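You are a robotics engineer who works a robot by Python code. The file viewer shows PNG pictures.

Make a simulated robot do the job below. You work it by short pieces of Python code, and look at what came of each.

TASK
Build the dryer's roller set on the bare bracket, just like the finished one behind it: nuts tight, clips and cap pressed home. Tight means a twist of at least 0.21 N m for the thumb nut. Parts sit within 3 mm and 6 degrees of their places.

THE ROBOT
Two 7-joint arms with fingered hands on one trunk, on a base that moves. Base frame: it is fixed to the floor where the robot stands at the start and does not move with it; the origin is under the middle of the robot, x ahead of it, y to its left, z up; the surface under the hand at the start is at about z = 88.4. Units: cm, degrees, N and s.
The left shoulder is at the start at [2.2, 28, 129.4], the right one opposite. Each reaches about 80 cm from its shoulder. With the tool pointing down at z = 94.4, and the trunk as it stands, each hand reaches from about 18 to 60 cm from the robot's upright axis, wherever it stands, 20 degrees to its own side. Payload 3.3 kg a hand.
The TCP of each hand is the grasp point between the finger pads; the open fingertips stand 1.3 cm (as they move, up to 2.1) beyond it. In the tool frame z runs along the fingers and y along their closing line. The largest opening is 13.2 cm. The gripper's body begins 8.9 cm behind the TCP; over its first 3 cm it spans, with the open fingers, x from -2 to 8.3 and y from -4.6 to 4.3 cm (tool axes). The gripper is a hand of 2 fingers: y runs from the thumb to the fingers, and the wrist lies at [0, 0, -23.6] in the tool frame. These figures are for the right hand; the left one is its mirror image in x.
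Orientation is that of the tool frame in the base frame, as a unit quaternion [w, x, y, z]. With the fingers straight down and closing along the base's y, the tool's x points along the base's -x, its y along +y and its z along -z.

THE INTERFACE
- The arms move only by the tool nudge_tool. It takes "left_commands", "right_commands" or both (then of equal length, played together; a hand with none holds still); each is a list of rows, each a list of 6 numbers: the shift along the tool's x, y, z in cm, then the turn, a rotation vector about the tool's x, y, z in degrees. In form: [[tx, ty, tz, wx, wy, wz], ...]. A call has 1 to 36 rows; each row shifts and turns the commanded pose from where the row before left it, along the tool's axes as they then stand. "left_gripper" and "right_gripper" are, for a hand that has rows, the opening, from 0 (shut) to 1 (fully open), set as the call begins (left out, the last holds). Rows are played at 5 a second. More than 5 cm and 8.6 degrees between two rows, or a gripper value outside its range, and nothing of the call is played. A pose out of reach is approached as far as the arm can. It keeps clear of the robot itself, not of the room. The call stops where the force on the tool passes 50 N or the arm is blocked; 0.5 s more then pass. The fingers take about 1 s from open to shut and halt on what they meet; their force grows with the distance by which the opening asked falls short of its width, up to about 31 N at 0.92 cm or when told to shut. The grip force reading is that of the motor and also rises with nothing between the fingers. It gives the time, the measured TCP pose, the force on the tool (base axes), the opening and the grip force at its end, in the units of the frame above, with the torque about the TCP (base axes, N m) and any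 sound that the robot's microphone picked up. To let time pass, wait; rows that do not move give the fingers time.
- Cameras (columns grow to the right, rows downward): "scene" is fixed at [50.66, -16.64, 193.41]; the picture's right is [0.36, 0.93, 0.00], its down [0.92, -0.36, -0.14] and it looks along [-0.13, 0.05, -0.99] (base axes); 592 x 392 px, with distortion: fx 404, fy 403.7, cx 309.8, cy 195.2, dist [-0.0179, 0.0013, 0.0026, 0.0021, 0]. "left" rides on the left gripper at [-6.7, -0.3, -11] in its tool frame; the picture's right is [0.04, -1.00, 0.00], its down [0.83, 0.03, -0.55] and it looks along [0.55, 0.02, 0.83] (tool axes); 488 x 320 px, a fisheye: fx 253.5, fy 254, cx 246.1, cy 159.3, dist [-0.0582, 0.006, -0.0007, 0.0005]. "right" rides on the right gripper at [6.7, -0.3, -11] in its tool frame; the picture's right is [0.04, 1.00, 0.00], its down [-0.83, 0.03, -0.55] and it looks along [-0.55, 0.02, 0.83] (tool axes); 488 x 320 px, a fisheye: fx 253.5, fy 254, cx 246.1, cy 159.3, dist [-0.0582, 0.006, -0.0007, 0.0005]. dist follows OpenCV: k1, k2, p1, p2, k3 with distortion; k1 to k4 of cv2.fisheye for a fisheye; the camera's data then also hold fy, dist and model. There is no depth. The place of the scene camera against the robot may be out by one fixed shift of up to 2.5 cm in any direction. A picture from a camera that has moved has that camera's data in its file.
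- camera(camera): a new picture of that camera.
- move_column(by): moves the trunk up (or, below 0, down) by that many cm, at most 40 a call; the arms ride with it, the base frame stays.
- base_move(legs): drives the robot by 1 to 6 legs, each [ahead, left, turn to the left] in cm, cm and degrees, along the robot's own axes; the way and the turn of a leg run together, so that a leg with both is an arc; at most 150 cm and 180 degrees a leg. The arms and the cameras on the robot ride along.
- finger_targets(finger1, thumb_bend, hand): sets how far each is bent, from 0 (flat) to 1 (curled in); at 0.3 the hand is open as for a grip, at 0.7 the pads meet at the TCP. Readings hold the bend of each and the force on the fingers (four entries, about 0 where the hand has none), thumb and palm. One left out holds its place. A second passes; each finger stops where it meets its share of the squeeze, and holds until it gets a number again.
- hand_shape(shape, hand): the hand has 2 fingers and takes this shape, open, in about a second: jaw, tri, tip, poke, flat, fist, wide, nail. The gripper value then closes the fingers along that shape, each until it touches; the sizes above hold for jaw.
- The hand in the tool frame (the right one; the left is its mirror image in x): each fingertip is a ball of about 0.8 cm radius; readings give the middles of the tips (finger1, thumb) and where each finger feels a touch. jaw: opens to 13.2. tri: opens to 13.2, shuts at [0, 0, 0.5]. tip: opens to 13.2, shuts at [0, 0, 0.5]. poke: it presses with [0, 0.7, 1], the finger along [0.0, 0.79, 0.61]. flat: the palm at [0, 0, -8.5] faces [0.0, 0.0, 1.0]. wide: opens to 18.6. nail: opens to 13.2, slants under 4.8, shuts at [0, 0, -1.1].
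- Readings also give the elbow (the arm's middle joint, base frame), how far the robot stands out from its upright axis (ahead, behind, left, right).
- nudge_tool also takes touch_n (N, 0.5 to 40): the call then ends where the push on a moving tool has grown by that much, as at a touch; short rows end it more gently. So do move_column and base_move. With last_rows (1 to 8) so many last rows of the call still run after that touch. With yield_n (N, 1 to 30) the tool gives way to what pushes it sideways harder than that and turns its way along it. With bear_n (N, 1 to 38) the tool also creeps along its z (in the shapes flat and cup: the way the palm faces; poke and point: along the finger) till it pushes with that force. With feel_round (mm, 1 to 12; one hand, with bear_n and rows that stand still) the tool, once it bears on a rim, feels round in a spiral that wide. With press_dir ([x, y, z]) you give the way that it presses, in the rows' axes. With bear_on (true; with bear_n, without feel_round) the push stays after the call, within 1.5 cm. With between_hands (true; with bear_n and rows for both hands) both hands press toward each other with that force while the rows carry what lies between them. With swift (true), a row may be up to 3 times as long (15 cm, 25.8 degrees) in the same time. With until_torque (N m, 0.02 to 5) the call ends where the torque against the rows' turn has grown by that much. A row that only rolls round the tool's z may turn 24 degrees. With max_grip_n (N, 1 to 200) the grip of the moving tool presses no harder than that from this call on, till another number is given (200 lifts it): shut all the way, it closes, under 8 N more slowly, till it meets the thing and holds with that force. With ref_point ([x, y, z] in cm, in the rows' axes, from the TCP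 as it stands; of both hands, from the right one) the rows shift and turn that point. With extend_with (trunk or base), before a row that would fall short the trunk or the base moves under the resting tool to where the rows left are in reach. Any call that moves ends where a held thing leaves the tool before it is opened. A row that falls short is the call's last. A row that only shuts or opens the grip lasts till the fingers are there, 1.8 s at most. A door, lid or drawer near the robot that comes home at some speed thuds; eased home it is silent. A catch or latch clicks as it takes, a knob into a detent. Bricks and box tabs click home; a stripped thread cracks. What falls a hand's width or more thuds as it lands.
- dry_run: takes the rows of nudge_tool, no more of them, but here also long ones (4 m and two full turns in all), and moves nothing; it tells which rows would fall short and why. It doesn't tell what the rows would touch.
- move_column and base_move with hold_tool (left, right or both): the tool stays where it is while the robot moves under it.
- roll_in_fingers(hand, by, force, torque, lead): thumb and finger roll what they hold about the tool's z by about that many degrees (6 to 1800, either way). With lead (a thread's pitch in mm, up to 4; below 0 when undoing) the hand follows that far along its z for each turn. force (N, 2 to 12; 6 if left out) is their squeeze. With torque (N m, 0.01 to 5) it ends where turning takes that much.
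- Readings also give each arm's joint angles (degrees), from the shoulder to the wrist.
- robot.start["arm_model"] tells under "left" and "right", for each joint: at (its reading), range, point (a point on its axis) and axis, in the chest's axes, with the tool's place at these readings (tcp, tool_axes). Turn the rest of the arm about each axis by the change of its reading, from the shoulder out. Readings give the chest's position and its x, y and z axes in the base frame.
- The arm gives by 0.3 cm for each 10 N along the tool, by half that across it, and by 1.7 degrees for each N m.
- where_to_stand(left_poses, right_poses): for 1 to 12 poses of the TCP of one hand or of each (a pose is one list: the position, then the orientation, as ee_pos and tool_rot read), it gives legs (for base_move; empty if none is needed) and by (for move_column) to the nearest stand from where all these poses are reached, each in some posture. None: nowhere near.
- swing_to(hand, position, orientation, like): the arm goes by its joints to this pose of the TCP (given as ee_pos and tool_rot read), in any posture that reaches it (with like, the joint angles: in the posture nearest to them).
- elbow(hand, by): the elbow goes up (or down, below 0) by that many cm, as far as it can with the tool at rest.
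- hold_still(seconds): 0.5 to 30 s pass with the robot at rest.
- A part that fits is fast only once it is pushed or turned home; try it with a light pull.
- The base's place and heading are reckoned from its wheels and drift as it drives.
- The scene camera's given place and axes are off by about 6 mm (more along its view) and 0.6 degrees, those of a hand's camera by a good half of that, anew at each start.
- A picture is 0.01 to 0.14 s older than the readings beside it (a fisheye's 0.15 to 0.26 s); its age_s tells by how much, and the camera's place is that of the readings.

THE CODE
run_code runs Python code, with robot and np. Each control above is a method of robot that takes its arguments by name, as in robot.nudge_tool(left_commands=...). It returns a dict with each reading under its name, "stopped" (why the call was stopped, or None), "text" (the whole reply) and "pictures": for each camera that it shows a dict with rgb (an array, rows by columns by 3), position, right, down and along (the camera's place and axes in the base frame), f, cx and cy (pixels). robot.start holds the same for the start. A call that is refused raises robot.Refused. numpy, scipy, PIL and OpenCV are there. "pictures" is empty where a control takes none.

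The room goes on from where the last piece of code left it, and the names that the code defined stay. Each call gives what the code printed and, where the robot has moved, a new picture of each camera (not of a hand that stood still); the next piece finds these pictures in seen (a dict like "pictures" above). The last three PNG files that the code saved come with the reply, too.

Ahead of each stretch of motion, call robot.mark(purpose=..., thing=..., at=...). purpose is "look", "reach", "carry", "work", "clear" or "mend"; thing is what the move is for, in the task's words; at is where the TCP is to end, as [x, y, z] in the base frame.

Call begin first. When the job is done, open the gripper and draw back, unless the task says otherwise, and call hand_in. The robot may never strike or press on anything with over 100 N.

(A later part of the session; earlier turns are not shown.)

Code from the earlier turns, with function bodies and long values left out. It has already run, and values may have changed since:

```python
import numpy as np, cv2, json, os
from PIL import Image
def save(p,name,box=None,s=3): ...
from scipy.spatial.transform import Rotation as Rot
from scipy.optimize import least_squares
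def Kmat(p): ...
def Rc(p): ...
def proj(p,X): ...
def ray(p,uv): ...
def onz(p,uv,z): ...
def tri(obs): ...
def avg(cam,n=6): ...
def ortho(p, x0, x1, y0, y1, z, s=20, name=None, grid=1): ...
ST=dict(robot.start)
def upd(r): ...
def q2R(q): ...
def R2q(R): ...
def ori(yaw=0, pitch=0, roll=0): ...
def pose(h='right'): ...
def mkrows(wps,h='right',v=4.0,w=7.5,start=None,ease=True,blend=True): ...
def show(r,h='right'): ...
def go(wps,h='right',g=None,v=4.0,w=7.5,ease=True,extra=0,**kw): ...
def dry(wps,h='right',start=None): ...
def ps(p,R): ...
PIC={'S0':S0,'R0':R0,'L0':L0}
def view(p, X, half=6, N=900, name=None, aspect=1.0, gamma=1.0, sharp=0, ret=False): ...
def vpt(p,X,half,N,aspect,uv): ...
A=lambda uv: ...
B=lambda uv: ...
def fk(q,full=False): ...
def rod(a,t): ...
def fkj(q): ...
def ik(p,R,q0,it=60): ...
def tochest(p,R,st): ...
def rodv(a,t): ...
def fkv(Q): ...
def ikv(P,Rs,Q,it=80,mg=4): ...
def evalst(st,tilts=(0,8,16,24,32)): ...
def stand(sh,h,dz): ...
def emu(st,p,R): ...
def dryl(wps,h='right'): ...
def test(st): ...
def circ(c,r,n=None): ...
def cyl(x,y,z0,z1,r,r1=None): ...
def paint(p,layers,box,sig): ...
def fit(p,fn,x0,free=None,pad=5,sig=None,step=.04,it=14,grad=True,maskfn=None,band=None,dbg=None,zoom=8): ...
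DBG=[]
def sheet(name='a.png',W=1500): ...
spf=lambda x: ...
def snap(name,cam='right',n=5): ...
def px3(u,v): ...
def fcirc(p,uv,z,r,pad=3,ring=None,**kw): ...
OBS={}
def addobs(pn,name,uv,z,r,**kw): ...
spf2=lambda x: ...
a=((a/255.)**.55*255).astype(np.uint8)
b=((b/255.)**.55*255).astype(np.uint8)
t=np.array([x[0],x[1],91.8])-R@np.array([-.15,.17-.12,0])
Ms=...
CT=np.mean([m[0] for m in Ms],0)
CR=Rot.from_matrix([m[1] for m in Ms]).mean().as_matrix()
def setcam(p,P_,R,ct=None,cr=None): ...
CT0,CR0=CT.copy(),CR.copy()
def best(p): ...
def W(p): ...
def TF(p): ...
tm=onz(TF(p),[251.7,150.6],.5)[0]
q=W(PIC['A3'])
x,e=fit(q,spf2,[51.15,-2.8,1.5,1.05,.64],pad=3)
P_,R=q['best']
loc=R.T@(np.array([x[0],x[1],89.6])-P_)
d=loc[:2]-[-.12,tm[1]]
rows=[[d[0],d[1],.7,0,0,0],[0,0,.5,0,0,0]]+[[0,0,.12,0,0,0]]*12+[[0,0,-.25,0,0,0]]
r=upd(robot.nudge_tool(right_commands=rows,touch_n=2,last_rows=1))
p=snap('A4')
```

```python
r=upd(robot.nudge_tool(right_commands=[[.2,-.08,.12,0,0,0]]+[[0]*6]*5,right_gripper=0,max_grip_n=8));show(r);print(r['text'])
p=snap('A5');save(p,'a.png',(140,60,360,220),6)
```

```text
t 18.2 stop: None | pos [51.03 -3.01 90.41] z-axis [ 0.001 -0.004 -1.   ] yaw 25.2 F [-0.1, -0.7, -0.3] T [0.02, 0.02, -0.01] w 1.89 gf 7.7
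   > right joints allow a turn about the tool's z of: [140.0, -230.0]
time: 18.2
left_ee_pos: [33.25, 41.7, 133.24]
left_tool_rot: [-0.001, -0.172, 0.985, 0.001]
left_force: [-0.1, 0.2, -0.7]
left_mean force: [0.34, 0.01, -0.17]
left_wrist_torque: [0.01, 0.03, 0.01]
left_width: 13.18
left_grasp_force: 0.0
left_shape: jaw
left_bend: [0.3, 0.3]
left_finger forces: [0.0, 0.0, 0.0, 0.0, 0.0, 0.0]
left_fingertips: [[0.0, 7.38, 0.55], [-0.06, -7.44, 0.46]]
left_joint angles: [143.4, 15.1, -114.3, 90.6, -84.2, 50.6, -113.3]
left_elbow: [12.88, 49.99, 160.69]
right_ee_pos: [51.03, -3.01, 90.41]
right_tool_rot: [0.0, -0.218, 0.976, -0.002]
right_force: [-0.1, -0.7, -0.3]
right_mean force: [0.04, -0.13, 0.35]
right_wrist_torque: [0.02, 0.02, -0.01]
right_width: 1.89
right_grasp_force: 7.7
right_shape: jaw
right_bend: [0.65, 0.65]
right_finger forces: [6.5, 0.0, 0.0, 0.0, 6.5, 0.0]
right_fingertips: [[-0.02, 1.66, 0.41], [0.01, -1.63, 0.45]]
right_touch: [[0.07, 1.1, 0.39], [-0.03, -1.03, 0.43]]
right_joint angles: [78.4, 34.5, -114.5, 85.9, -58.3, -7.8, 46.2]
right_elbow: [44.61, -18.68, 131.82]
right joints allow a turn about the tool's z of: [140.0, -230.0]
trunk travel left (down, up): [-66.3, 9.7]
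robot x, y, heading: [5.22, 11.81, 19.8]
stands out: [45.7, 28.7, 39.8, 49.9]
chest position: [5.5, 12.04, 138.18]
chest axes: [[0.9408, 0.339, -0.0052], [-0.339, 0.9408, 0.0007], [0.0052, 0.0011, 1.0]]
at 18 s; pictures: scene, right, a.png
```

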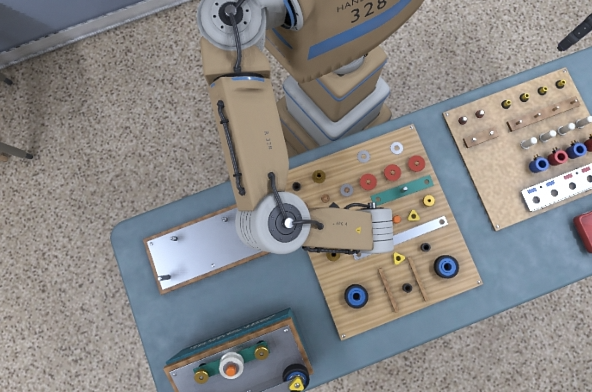

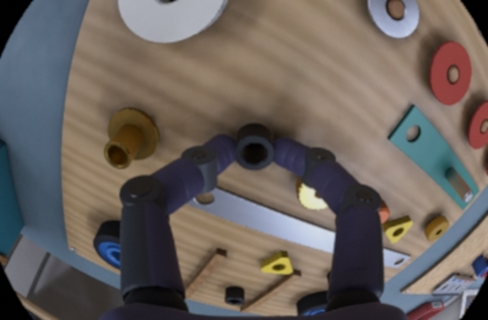

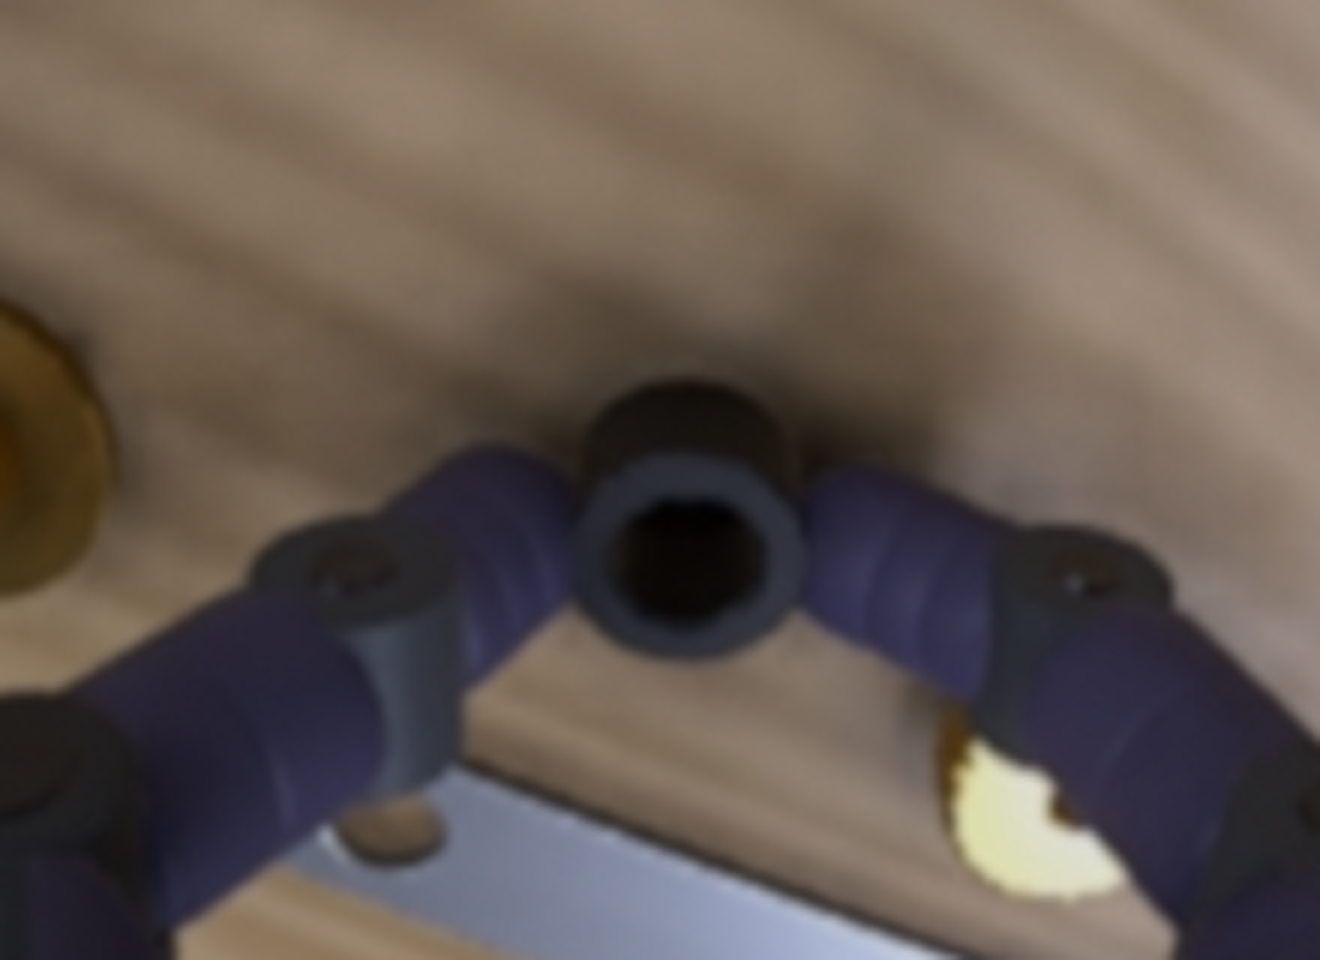

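```python
def go(wps,h='right',g=None,v=4.0,w=7.5,ease=True,extra=0,check=True,**kw):
    rows=mkrows(wps,h,v,w,ease=ease)+[[0]*6]*extra
    if check:
        t=robot.dry_run(**{h+'_commands':rows})['text']
        if 'every row is in reach' not in t: raise RuntimeError(t)
    a={h+'_commands':rows}
    if g is not None: a[h+'_gripper']=float(g)
    r=upd(robot.nudge_tool(**a,**kw));show(r,h);return r
def show(r,h='right'):
    p,R=pose(h)
    print('t',r.get('time'),'stop:',r.get('stopped'),'| pos',p,'z',np.round(R[:,2],3),'yaw %.1f'%np.degrees(np.arctan2(-R[0,1],R[1,1])),'F',r.get(h+'_mean force',r.get(h+'_force')),'w',r.get(h+'_width'),'gf',r.get(h+'_grasp_force'),'tips',r.get(h+'_fingertips'),'touch',r.get(h+'_touch'),'q',r.get(h+'_joint angles'))
    for l in r['text'].split('\n'):
        if not any(l.startswith(k) for k in('time','left_','right_','trunk travel','robot x','stands out','chest','right joints')) and l.strip(): print('   >',l)
p=PIC['A5']
# part in the tool frame: x, y, top z, length, radius, bore
held=lambda x:[cyl(x[0],x[1],x[2],x[2]+x[3],x[4]),circ((x[0],x[1],x[2]),x[4]),circ((x[0],x[1],x[2]),x[5])]
print(fit(TF(p),held,[-.1,.3,.25,1.45,1.068,.655],free=[0,1,3,4,5],pad=3))
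robot.mark(purpose='carry',thing='spacer',at=[44.4,-27.3,91.5])
P_,R=pose()
go([(P_+[0,0,3.5],R),([48,-9,100],ori(12)),([44,-18,103],ori(-5))],extra=3)
p=snap('B1');save(p,'a.png',None,3)
print(fit(TF(p),held,[-.1,.3,.25,1.45,1.068,.655],free=[0,1,3,4,5],pad=3));sheet('b.png')
```

```text
(array([-0.283,  0.349,  0.25 ,  1.348,  1.072,  0.658]), 17.5)
t 20.4 stop: None | pos [ 43.84 -18.15 102.85] z [-0.002  0.008 -1.   ] yaw -4.9 F [0.28, -0.51, 0.03] w 1.88 gf 8.2 tips [[-0.02, 1.66, 0.41], [0.01, -1.63, 0.45]] touch [[-0.01, 1.16, 0.53], [0.06, -1.0, 0.43]] q [93.5, 74.7, -106.9, 125.6, -78.0, -7.2, 74.8]
(array([-0.143,  0.364,  0.25 ,  0.816,  1.185,  0.642]), 32.3)
at 20 s; pictures: scene, right, a.png, b.png
```

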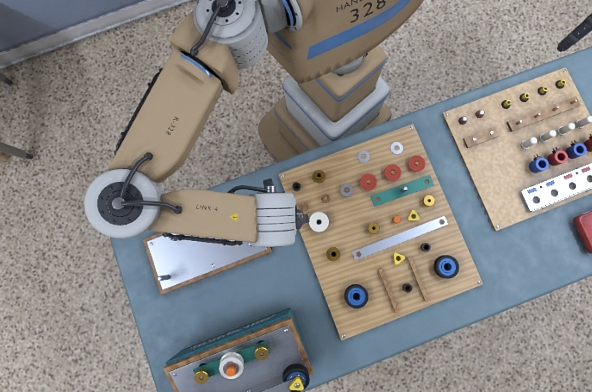

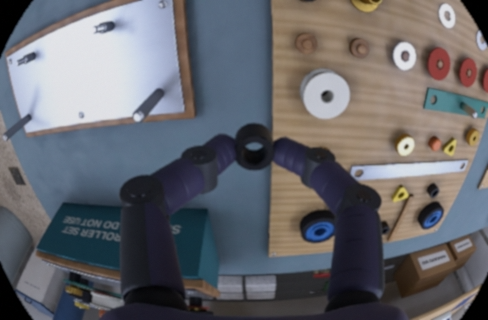

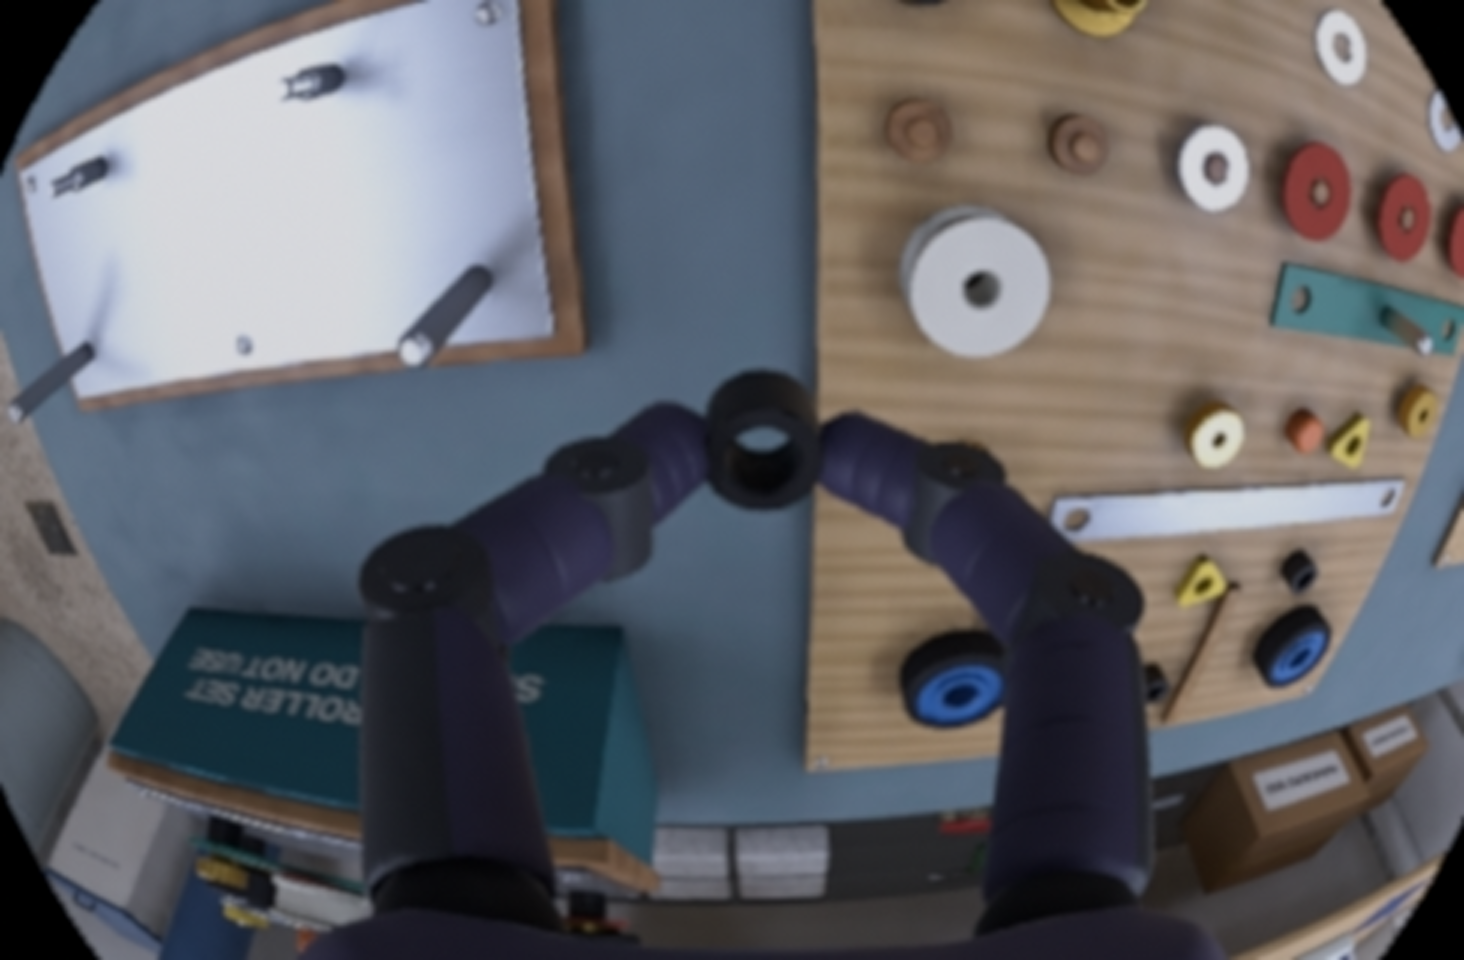

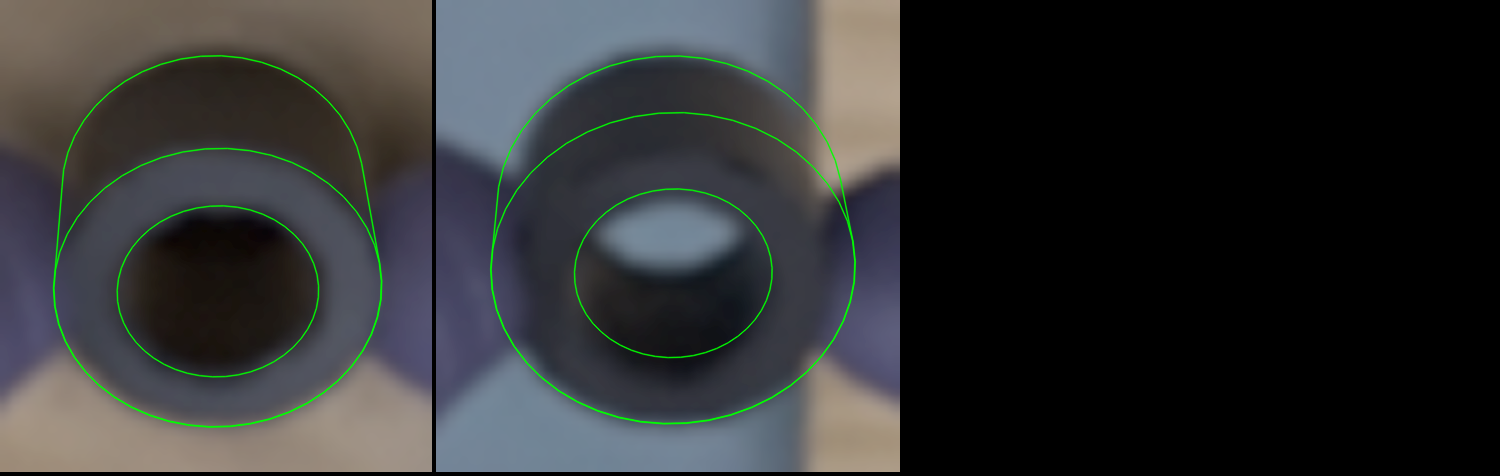

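```python
CT=CT0+[.31,-.31,0]
q=W(PIC['B1'])
print(onz(q,px3(480,277),89.7),[onz(q,px3(413,350),z) for z in(95,96,97)])
print(tri([(q,px3(413,350)),(W(PIC['R1']),px3(977,55))]))
go([([43.2,-25.3,100],ori(-45))],extra=3)
p=snap('B2');save(p,'a.png',None,3)
```

```text
[[ 43.94521037 -27.42911013  89.7       ]] [array([[ 44.29480157, -27.93522391,  95.        ]]), array([[ 43.89490634, -27.42209645,  96.        ]]), array([[ 43.4950111 , -26.90896898,  97.        ]])]
(array([ 44.10103873, -27.44377563,  95.94942188]), [array([0.5, 2. ]), array([-0.1, -1.4])])
t 22.5 stop: None | pos [ 43.19 -25.3   99.94] z [ 0.007 -0.005 -1.   ] yaw -45.3 F [0.29, 0.1, 0.09] w 1.88 gf 7.4 tips [[-0.02, 1.66, 0.41], [0.01, -1.63, 0.45]] touch [[0.05, 1.08, 0.52], [-0.01, -1.04, 0.37]] q [87.2, 86.7, -107.2, 119.2, -72.3, -10.3, 96.2]
at 23 s; pictures: scene, right, a.png
```

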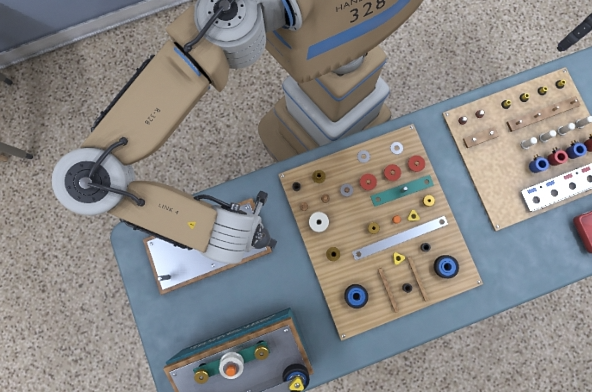

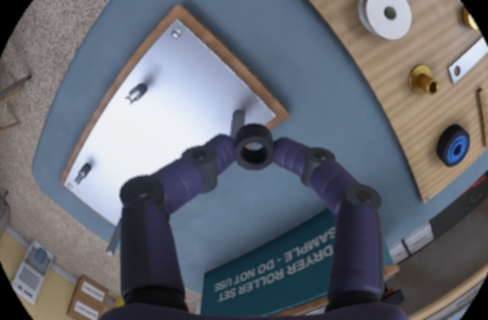

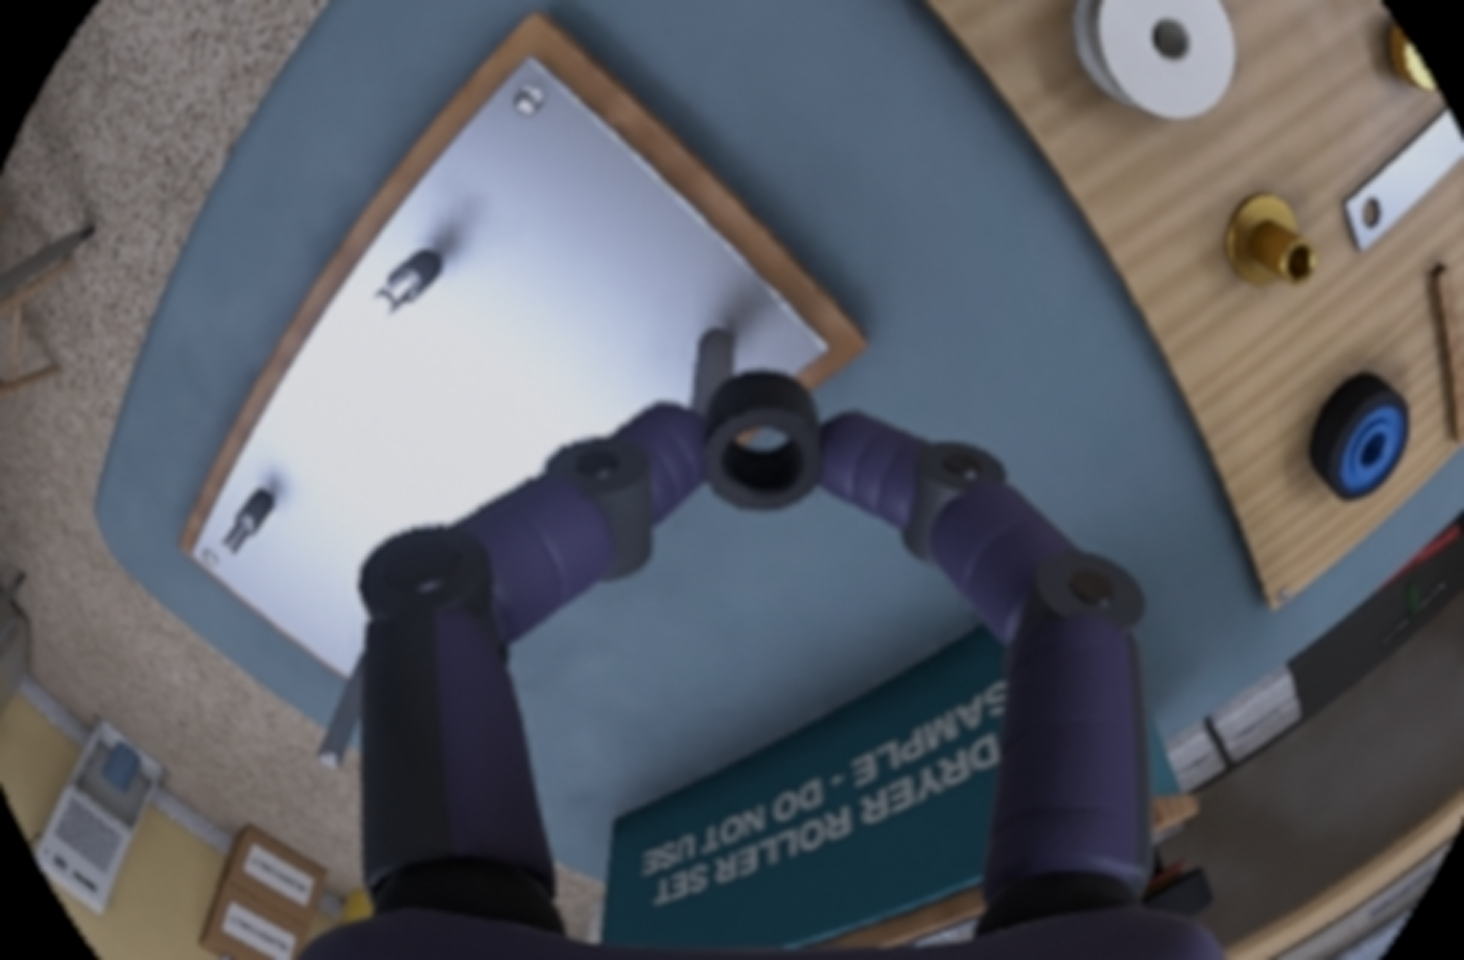

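```python
def fmask(p,dil=4):
    if '_m' in p: return p['_m']
    im=p['rgb'].astype(int);mx=im.max(2);med=np.median(mx[100:250,60:430])
    dark=((mx<66)|((im[...,2]>im[...,1]+12)&(im[...,0]>=im[...,1]-2)&(mx<105))).astype(np.uint8)
    dark=cv2.morphologyEx(dark,cv2.MORPH_CLOSE,np.ones((3,3),np.uint8));dark[:115]=0;dark[:,:80]=0;dark[:,420:]=0
    n,lab=cv2.connectedComponents(dark);m=lab==lab[318,245]
    m=cv2.dilate(m.astype(np.uint8),cv2.getStructuringElement(cv2.MORPH_ELLIPSE,(2*dil+1,)*2))==0
    vv,uu=np.mgrid[:320,:488];m&=np.hypot(uu-246,vv-159)<255
    return m
# name: x,y,z,outer r,inner r (or None)
FE=dict(pul=(45.1,-10.2,91.0,2.5,None),r1=(40.2,5.8,89.6,2.16,None),r2=(40.25,12.7,89.6,2.16,None),r3=(40.3,19.6,89.6,2.16,None),
 w0=(40.1,-.2,89.6,1.62,None),w1=(33.4,7.4,88.85,1.62,None),w2=(34.4,16.5,88.85,1.62,None),strapR=(56.35,-3.55,89,.66,None),strapL=(56.6,19.5,89,.66,None),
 c1=(52.5,13.1,89.5,.58,None),c2=(60.95,5.25,89.5,.58,None),n1=(51.7,2.4,90.3,.35,None),n2=(50.45,18.25,90.3,.35,None),ro1=(65.6,-8.2,91,.85,None),ro2=(67.1,15.3,91,.85,None),
 sp3=(61,12.7,90.25,.62,None),sp4=(68.3,4.4,90.25,.6,None))
def observe(pn,names,fe=None):
    p=PIC[pn];q=W(p) if 'tcp' in p else p;m=fmask(p);q['_m']=m
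    for k in names:
        x,y,z,r,ri=(fe or FE)[k];uv=proj(q,circ((x,y,z),r+.25));ii=np.round(uv).astype(int)
        ok=(ii[:,0]>2)&(ii[:,0]<485)&(ii[:,1]>2)&(ii[:,1]<317);ok[ok]=m[ii[ok,1],ii[ok,0]]
        if ok.mean()<(.55 if r>1 else .99) or np.ptp(uv,axis=0).min()<6: continue
        X,e=fit(q,lambda v:[circ((v[0],v[1],z),v[2])],[x,y,r],pad=3 if r>1 else 2,maskfn=fmask,zoom=4,it=15)
        good=abs(X[2]-r)<.1 and np.hypot(X[0]-x,X[1]-y)<.8
        cv2.putText(DBG[-1],pn+' '+k+('' if good else ' X'),(1,10),0,.35,(255,255,255) if good else (255,0,0),1)
        if good: OBS[(pn,k)]=(proj(q,[X[0],X[1],z])[0],proj(q,circ((X[0],X[1],z),X[2]))[::6],r)
OBS={}
PIC['R0']['tcp']=(np.array(robot.start['right_ee_pos']),q2R(robot.start['right_tool_rot']))
for pn in('R0','R1','A1','A2b','A3','A4','B1','B2'): observe(pn,FE)
sheet();print(len(OBS))
```

```text
47
at 23 s; pictures: a.png
```

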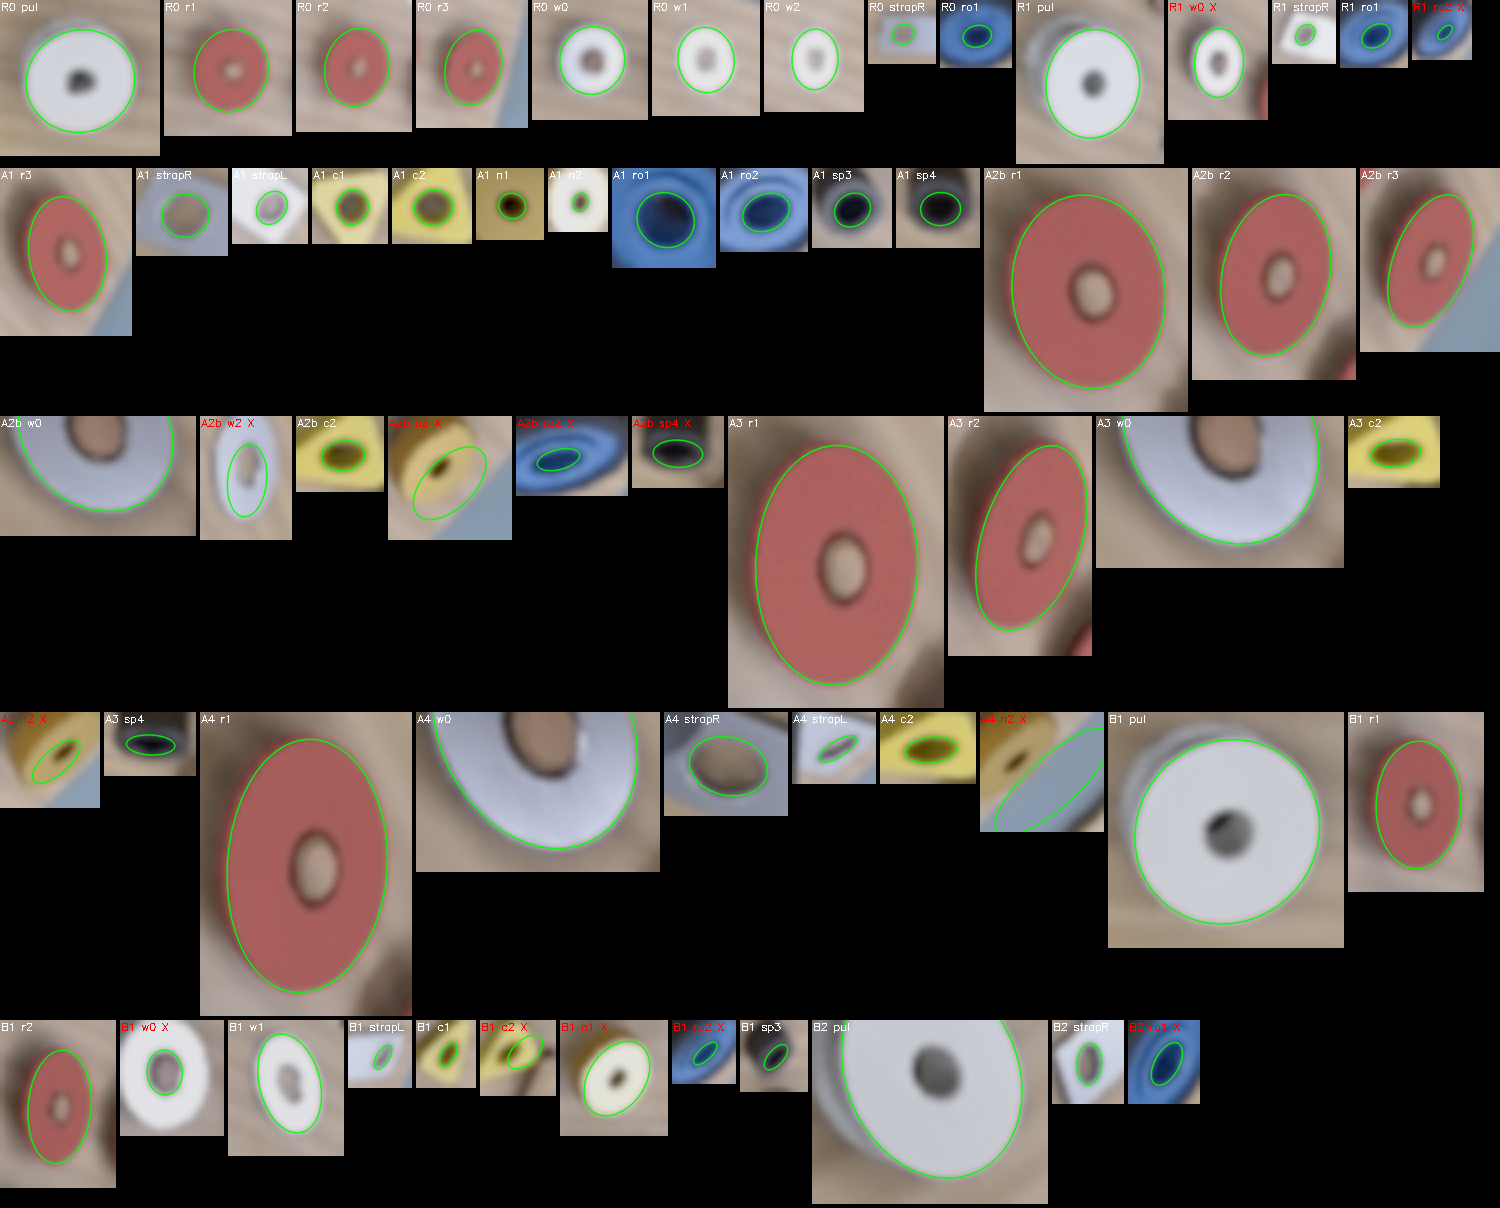

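```python
PRE=('R0','R1')
def ba(OBS,FE,verbose=True):
    pns=sorted(set(a for a,b in OBS));fs=sorted(set(b for a,b in OBS));B={pn:best(PIC[pn]) for pn in pns}
    uvh=proj(setcam(PIC['A5'],np.zeros(3),np.eye(3),CT0,CR0),[-.283,.349,.25])[0]
    def unpack(v):
        ct=CT0+v[:3];cr=CR0@Rot.from_rotvec(np.radians(v[3:6])).as_matrix();Rz=Rot.from_euler('z',v[8],degrees=True).as_matrix();cams={}
        for i,pn in enumerate(pns):
            d=v[10+6*i:16+6*i];P_=B[pn][0]+d[:3];R=Rot.from_rotvec(np.radians(d[3:])).as_matrix()@B[pn][1]
            if pn in PRE: P_=Rz@P_+[v[6],v[7],0];R=Rz@R
            cams[pn]=setcam(PIC[pn],P_,R,ct,cr);cams[pn]['best']=(P_,R)
        return ct,cr,cams,dict(zip(fs,v[10+6*len(pns):].reshape(-1,3)))
    def res(v):
        ct,cr,cams,X=unpack(v);r=[v[:3]/.35,v[3:6]/.35,v[6:9]/1.,(v[10:10+6*len(pns)].reshape(-1,6)/[.06,.06,.06,.09,.09,.09]).ravel()]
        r.append([(X[f][2]-FE[f][2])/.6 for f in fs])
        r.append((proj(setcam(PIC['A5'],np.zeros(3),np.eye(3),ct,cr),[.03,.035,v[9]])[0]-uvh)/.8);r.append([(v[9]-.15)/.1])
        if 'sp2' in X: r.append([(X['sp2'][2]-(90.41-v[9]))/.07])
        for (pn,f),o in OBS.items():
            e=(proj(cams[pn],X[f])[0]-o[0])/(.3 if len(o)<4 else o[3]);r.append(e/np.sqrt(np.sqrt(1+e@e/6)))
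        return np.concatenate(r)
    v0=np.r_[np.zeros(10+6*len(pns)),np.array([FE[f][:3] for f in fs],float).ravel()]
    s=least_squares(res,v0,diff_step=None,x_scale=.1);ct,cr,cams,X=unpack(s.x);sd=np.sqrt(np.diag(np.linalg.inv(s.jac.T@s.jac)))
    if verbose:
        print('mount',np.round(s.x[:6],3),'sd',np.round(sd[:6],3),'pre',np.round(s.x[6:10],2))
        for i,pn in enumerate(pns): print(pn,np.round(s.x[10+6*i:16+6*i],2),'rms px %.2f'%np.sqrt(np.mean([np.sum((proj(cams[pn],X[f])[0]-o[0])**2) for (a,f),o in OBS.items() if a==pn])))
        for j,f in enumerate(fs): print(f,np.round(X[f],2),np.round(sd[10+6*len(pns)+3*j:][:3],2),sum(b==f for a,b in OBS))
    return ct,cr,cams,X
ZB=88.8
def addsp2():
    for pn in('A2b','A3','A4'):
        q=W(PIC[pn]);x,e=fit(q,spf2,[50.9,-3.2,1.45,1.06,.65],pad=3,it=20);OBS[(pn,'sp2')]=(proj(q,[x[0],x[1],ZB+x[2]])[0],None,1)
    DBG.clear()
FE['sp2']=(50.9,-3.2,90.25,.65,None);addsp2()
ct,cr,CAMS,X=ba(OBS,FE)
```

```text
mount [ 0.465 -0.299 -0.195 -0.158  0.264  0.191] sd [0.085 0.054 0.113 0.145 0.176 0.168] pre [-0.06  0.01 -0.34  0.17]
A1 [ 0.03 -0.02 -0.04 -0.06 -0.07 -0.02] rms px 0.15
A2b [-0.05  0.02  0.06  0.04  0.04  0.02] rms px 0.33
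A3 [-0.01  0.05 -0.03 -0.02 -0.01  0.04] rms px 0.16
A4 [-0.03 -0.09  0.    0.   -0.01  0.01] rms px 0.15
B1 [ 0.06  0.02 -0.01 -0.02 -0.02 -0.06] rms px 0.11
B2 [-0.01  0.02  0.02  0.02 -0.01 -0.  ] rms px 0.10
R0 [-0.02  0.04  0.02  0.11  0.04  0.03] rms px 0.25
R1 [ 0.02 -0.04 -0.03 -0.07 -0.01 -0.03] rms px 0.15
c1 [52.44 12.82 89.44] [0.09 0.13 0.16] 2
c2 [60.76  4.91 89.53] [0.1  0.09 0.13] 4
n1 [51.53  1.98 90.3 ] [0.09 0.16 0.6 ] 1
n2 [50.21 17.86 90.3 ] [0.11 0.51 0.6 ] 1
pul [ 44.96 -10.44  90.77] [0.1  0.09 0.22] 4
r1 [39.98  5.47 89.61] [0.07 0.09 0.14] 5
r2 [40.03 12.36 89.57] [0.08 0.13 0.14] 4
r3 [40.04 19.17 89.61] [0.09 0.16 0.17] 3
ro1 [65.44 -8.52 90.82] [0.13 0.09 0.18] 3
ro2 [66.92 15.07 91.  ] [0.37 0.47 0.6 ] 1
sp2 [50.91 -3.24 90.25] [0.06 0.05 0.11] 3
sp3 [60.78 12.44 90.18] [0.12 0.14 0.18] 2
sp4 [68.3   4.1  90.25] [0.14 0.11 0.16] 2
strapL [56.39 19.06 89.07] [0.11 0.15 0.15] 3
strapR [56.21 -3.94 89.05] [0.1  0.07 0.14] 5
w0 [39.91 -0.57 89.49] [0.07 0.07 0.16] 4
w1 [33.14  7.14 88.7 ] [0.08 0.2  0.24] 2
w2 [34.22 16.07 88.85] [0.13 0.5  0.6 ] 1
at 23 s; pictures: none, as the robot has not moved
```

```python
CT,CR=ct,cr
for f in X: FE[f]=(*X[f],*FE[f][3:])
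FE['w2']=(34.2,16.1,88.85,1.62,None);FE['n2']=(50.2,17.9,90.3,.35,None)
OBS={}
for pn in('R0','R1','A1','A2b','A3','A4','B1','B2'): observe(pn,[f for f in FE if f!='sp2'])
DBG.clear();addsp2();ct,cr,CAMS,X=ba(OBS,FE);CT,CR=ct,cr
ims=[]
for pn,boxes in [('B1',[(80,10,130,60),(0,40,50,90),(125,80,175,130),(0,100,50,150)]),('B2',[(112,68,162,118),(62,148,112,198),(215,95,265,145),(90,212,140,262)]),('R0',[(145,25,195,75),(80,35,130,85),(168,72,218,122),(62,78,112,128)])]:
    ims.append(np.hstack([cv2.resize(PIC[pn]['rgb'][b[1]:b[3],b[0]:b[2]],None,fx=7.5,fy=7.5,interpolation=cv2.INTER_CUBIC) for b in boxes]))
Image.fromarray(np.vstack(ims)).save('a.png')
a=ortho(CAMS['B1'],31,49,-55,-22,89.7,40,None,2);b=ortho(CAMS['B2'],31,49,-55,-22,89.7,40,None,2)
Image.fromarray(np.vstack([a,b])).save('b.png')
```

```text
mount [ 0.482 -0.316 -0.187 -0.082  0.311  0.203] sd [0.083 0.053 0.106 0.142 0.172 0.163] pre [-0.06 -0.03 -0.31  0.18]
A1 [ 0.05 -0.01 -0.03 -0.05 -0.07 -0.01] rms px 0.15
A2b [-0.04  0.03  0.05  0.05  0.04  0.  ] rms px 0.10
A3 [-0.02  0.04 -0.02 -0.01 -0.    0.04] rms px 0.11
A4 [-0.04 -0.09  0.01 -0.   -0.    0.02] rms px 0.12
B1 [ 0.06  0.02 -0.01 -0.02 -0.04 -0.05] rms px 0.10
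B2 [-0.01  0.02  0.03  0.03 -0.02 -0.01] rms px 0.10
R0 [-0.02  0.04  0.02  0.1   0.04  0.03] rms px 0.19
R1 [ 0.02 -0.04 -0.03 -0.08 -0.01 -0.03] rms px 0.16
c1 [52.44 12.83 89.49] [0.09 0.12 0.15] 2
c2 [60.78  4.94 89.51] [0.1  0.09 0.13] 5
n1 [51.54  2.04 90.12] [0.08 0.08 0.14] 2
n2 [50.2  18.   90.17] [0.09 0.14 0.13] 4
pul [ 44.98 -10.42  90.75] [0.1  0.09 0.22] 4
r1 [39.98  5.45 89.64] [0.07 0.08 0.13] 5
r2 [40.02 12.39 89.58] [0.08 0.12 0.14] 4
r3 [40.05 19.2  89.63] [0.09 0.16 0.16] 3
ro1 [65.44 -8.49 90.84] [0.12 0.09 0.15] 4
ro2 [67.   15.18 90.92] [0.15 0.17 0.18] 2
sp2 [50.91 -3.23 90.22] [0.06 0.05 0.11] 3
sp3 [60.76 12.43 90.27] [0.11 0.13 0.15] 3
sp4 [68.3   4.12 90.23] [0.13 0.11 0.15] 3
strapL [56.38 19.03 89.18] [0.11 0.17 0.18] 2
strapR [56.22 -3.93 89.09] [0.09 0.07 0.15] 4
w0 [39.96 -0.49 89.42] [0.08 0.17 0.27] 2
w1 [33.15  7.16 88.7 ] [0.08 0.2  0.24] 2
w2 [34.22 16.11 88.82] [0.1  0.16 0.17] 2
at 23 s; pictures: a.png, b.png
```

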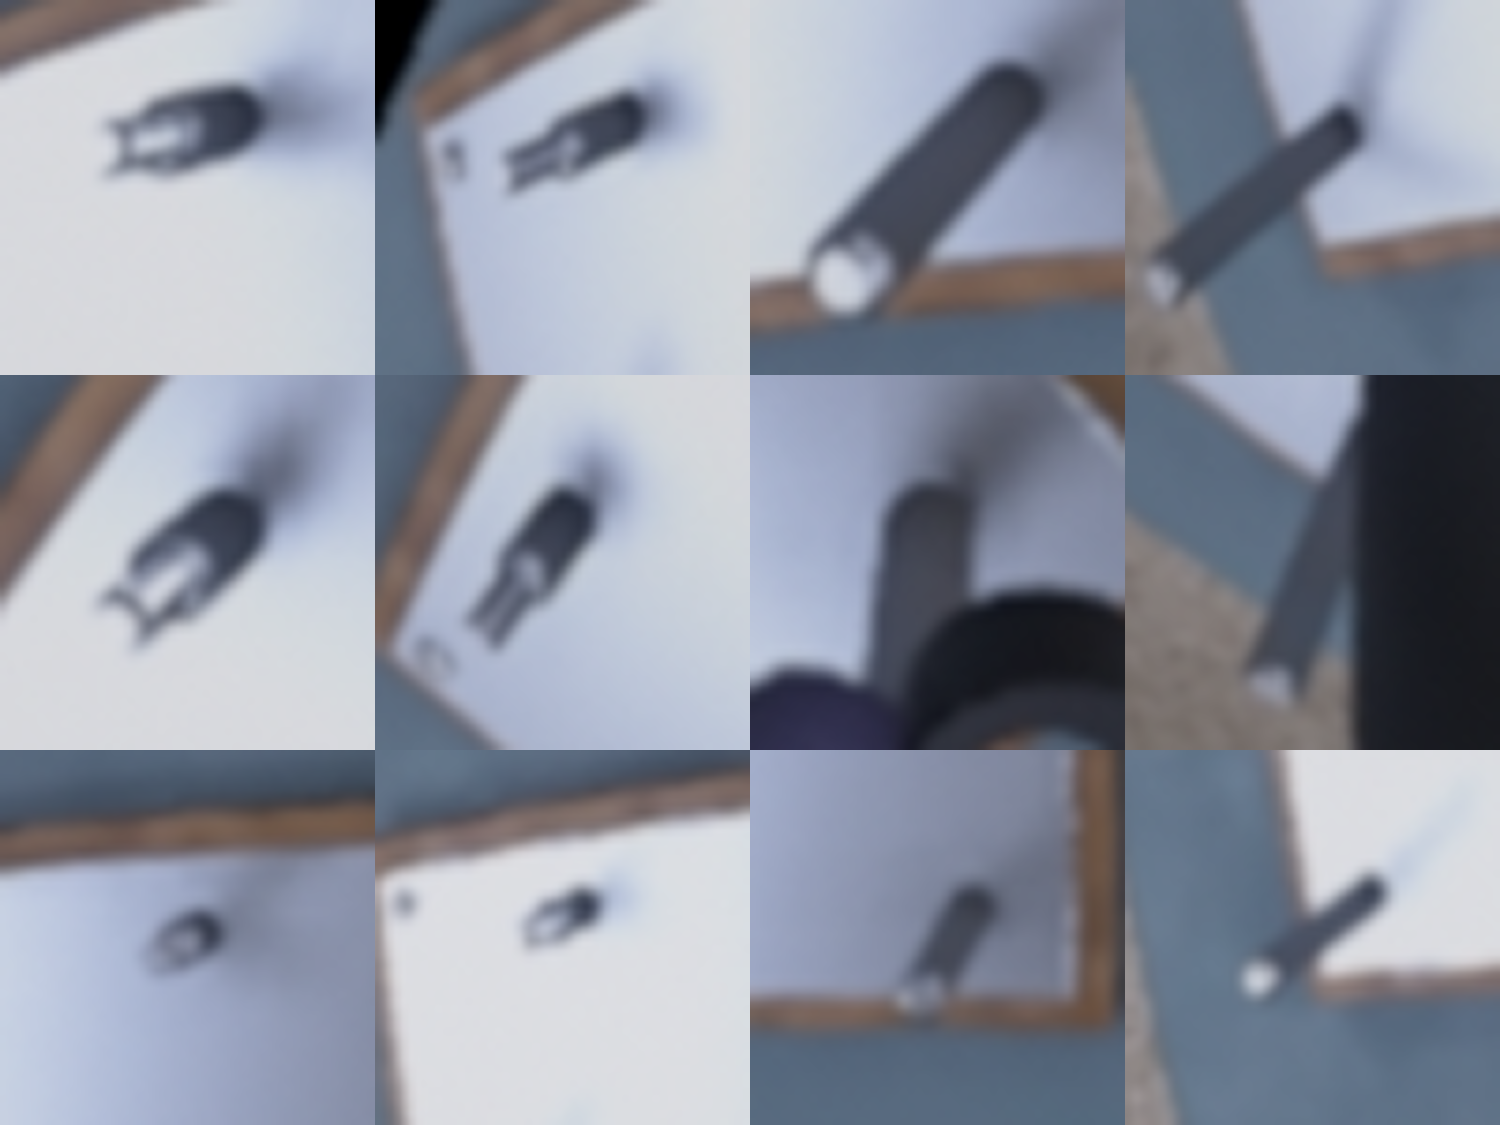

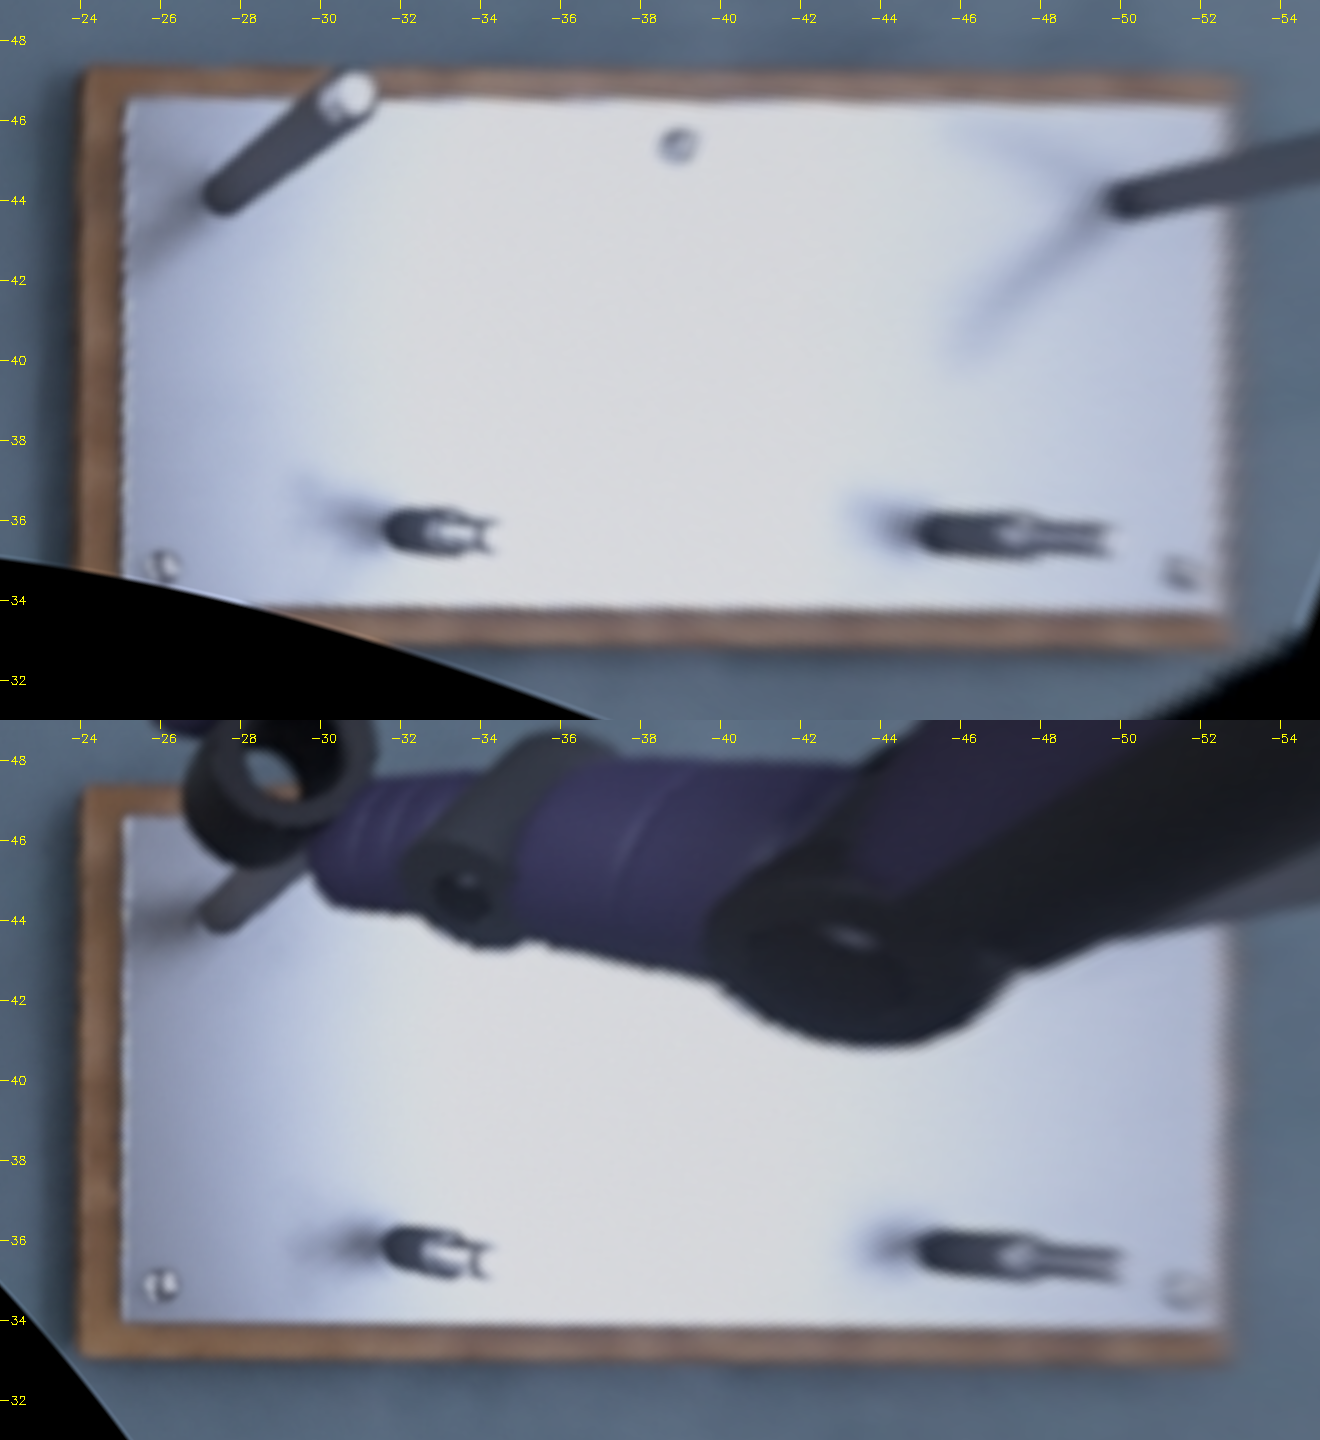

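```python
ZP=89.7
POST=dict(PL=[44.1,-27.55],PR=[43.95,-50.25],SL=[35.75,-32.15],SR=[35.65,-45.5])
def footfit(q,k,zp=None,h=None,**kw):
    zp=ZP if zp is None else zp;x0=POST[k];h=h or (3.0 if k[0]=='P' else 1.1)
    def mf(p):
        m=np.zeros((320,488),np.uint8);uv=proj(p,cyl(x0[0],x0[1],zp,zp+h-.9,.75));cv2.fillConvexPoly(m,cv2.convexHull(np.round(uv).astype(np.int32)),1)
        m=cv2.dilate(m,np.ones((3,3),np.uint8))>0
        return m&fmask(p) if q['position'][2]<125 and kw.get('fm',True) else m
    x,e=fit(q,lambda v:[cyl(v[0],v[1],zp,zp+h+1.5,v[2])],[*x0,.5],pad=3,maskfn=mf,zoom=7,it=18,step=.03)
    return x,e
for pn in('B1','B2','R0'):
    for k in POST:
        if (pn,k) in[('B2','PR'),('B2','PL')]: continue
        x,e=footfit(CAMS[pn],k,fm=False);print(pn,k,x,e);OBS[(pn,k)]=(proj(CAMS[pn],[x[0],x[1],ZP])[0],None,.5,.45);FE[k]=(*POST[k],ZP,.5,None)
for pn,k,uv in[('B1','PL',(125+94/7.5,80+278/7.5)),('B1','PR',(38/7.5,100+279/7.5)),('B2','PR',(90+148/7.5,212+310/7.5)),('R0','PR',(62+134/7.5,78+230/7.5)),('R1','PL',px3(977,55)+.4),('R1','PR',px3(408,47)+.4)]:
    u,x,e=fcirc(CAMS[pn],np.array(uv)-.43,96.1,.38,pad=2,zoom=10);print(pn,k,'top',x,e);OBS[(pn,k+'t')]=(u,None,.4,.5);FE[k+'t']=(*POST[k],96.1,.4,None)
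for pn in('R1',):
    for k in('PL','PR'):
        x,e=footfit(CAMS[pn],k,fm=False);print(pn,k,x,e);OBS[(pn,k)]=(proj(CAMS[pn],[x[0],x[1],ZP])[0],None,.5,.6)
sheet()
ct,cr,CAMS,X=ba(OBS,FE)
```

```text
B1 PL [ 44.059 -27.533   0.552] 19.7
B1 PR [ 43.858 -49.776   0.537] 29.8
B1 SL [ 35.753 -32.061   0.549] 38.8
B1 SR [ 35.664 -45.198   0.52 ] 18.2
B2 SL [ 35.821 -32.059   0.555] 44.3
B2 SR [ 35.725 -45.327   0.538] 24.0
R0 PL [ 44.106 -27.677   0.566] 8.3
R0 PR [ 43.926 -50.387   0.479] 8.0
R0 SL [ 35.661 -32.186   0.656] 20.4
R0 SR [ 35.542 -45.594   0.487] 27.3
B1 PL top [ 44.03  -27.545   0.36 ] 24.7
B1 PR top [ 43.842 -49.62    0.348] 12.7
B2 PR top [ 43.886 -49.549   0.363] 14.1
R0 PR top [ 43.841 -50.3     0.378] 11.8
R1 PL top [ 43.965 -27.793   0.499] 24.5
R1 PR top [ 43.899 -50.523   0.395] 16.8
R1 PL [ 43.986 -27.95    0.573] 9.3
R1 PR [ 43.914 -50.48    0.527] 22.7
mount [ 0.494 -0.299 -0.258 -0.159  0.275  0.146] sd [0.076 0.049 0.096 0.124 0.158 0.151] pre [-0.02 -0.02 -0.25  0.16]
A1 [ 0.05 -0.01 -0.03 -0.05 -0.08 -0.01] rms px 0.15
A2b [-0.04  0.03  0.05  0.05  0.04  0.01] rms px 0.10
A3 [-0.02  0.04 -0.02 -0.02 -0.    0.03] rms px 0.11
A4 [-0.04 -0.1   0.    0.   -0.    0.01] rms px 0.11
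B1 [ 0.07  0.03  0.02 -0.05 -0.05 -0.03] rms px 0.15
B2 [-0.02  0.    0.05  0.03 -0.02 -0.03] rms px 0.14
R0 [-0.03  0.03 -0.    0.12  0.06  0.01] rms px 0.21
R1 [ 0.03 -0.03 -0.04 -0.1  -0.01 -0.02] rms px 0.28
PL [ 44.2  -27.77  89.27] [0.11 0.08 0.21] 3
PLt [ 44.09 -27.69  95.96] [0.1  0.08 0.15] 2
PR [ 44.04 -50.68  89.21] [0.16 0.18 0.24] 3
PRt [ 44.07 -50.76  95.6 ] [0.14 0.15 0.18] 4
SL [ 35.72 -32.27  89.44] [0.1  0.15 0.29] 3
SR [ 35.6  -45.82  89.35] [0.13 0.24 0.25] 3
c1 [52.44 12.81 89.52] [0.09 0.12 0.15] 2
c2 [60.78  4.91 89.56] [0.1  0.09 0.12] 5
n1 [51.53  2.02 90.18] [0.08 0.08 0.13] 2
n2 [50.21 17.99 90.2 ] [0.09 0.13 0.13] 4
pul [ 44.98 -10.42  90.8 ] [0.09 0.08 0.2 ] 4
r1 [39.97  5.44 89.7 ] [0.07 0.08 0.13] 5
r2 [40.02 12.38 89.61] [0.08 0.12 0.14] 4
r3 [40.05 19.2  89.66] [0.09 0.16 0.16] 3
ro1 [65.42 -8.52 90.9 ] [0.12 0.08 0.14] 4
ro2 [67.01 15.15 90.95] [0.15 0.16 0.17] 2
sp2 [50.91 -3.24 90.25] [0.06 0.05 0.1 ] 3
sp3 [60.76 12.4  90.31] [0.11 0.13 0.15] 3
sp4 [68.29  4.08 90.29] [0.13 0.1  0.14] 3
strapL [56.39 19.02 89.19] [0.11 0.17 0.17] 2
strapR [56.2  -3.95 89.15] [0.09 0.07 0.14] 4
w0 [39.95 -0.49 89.46] [0.08 0.16 0.26] 2
w1 [33.14  7.15 88.76] [0.08 0.19 0.24] 2
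w2 [34.22 16.1  88.86] [0.1  0.16 0.17] 2
at 23 s; pictures: a.png
```

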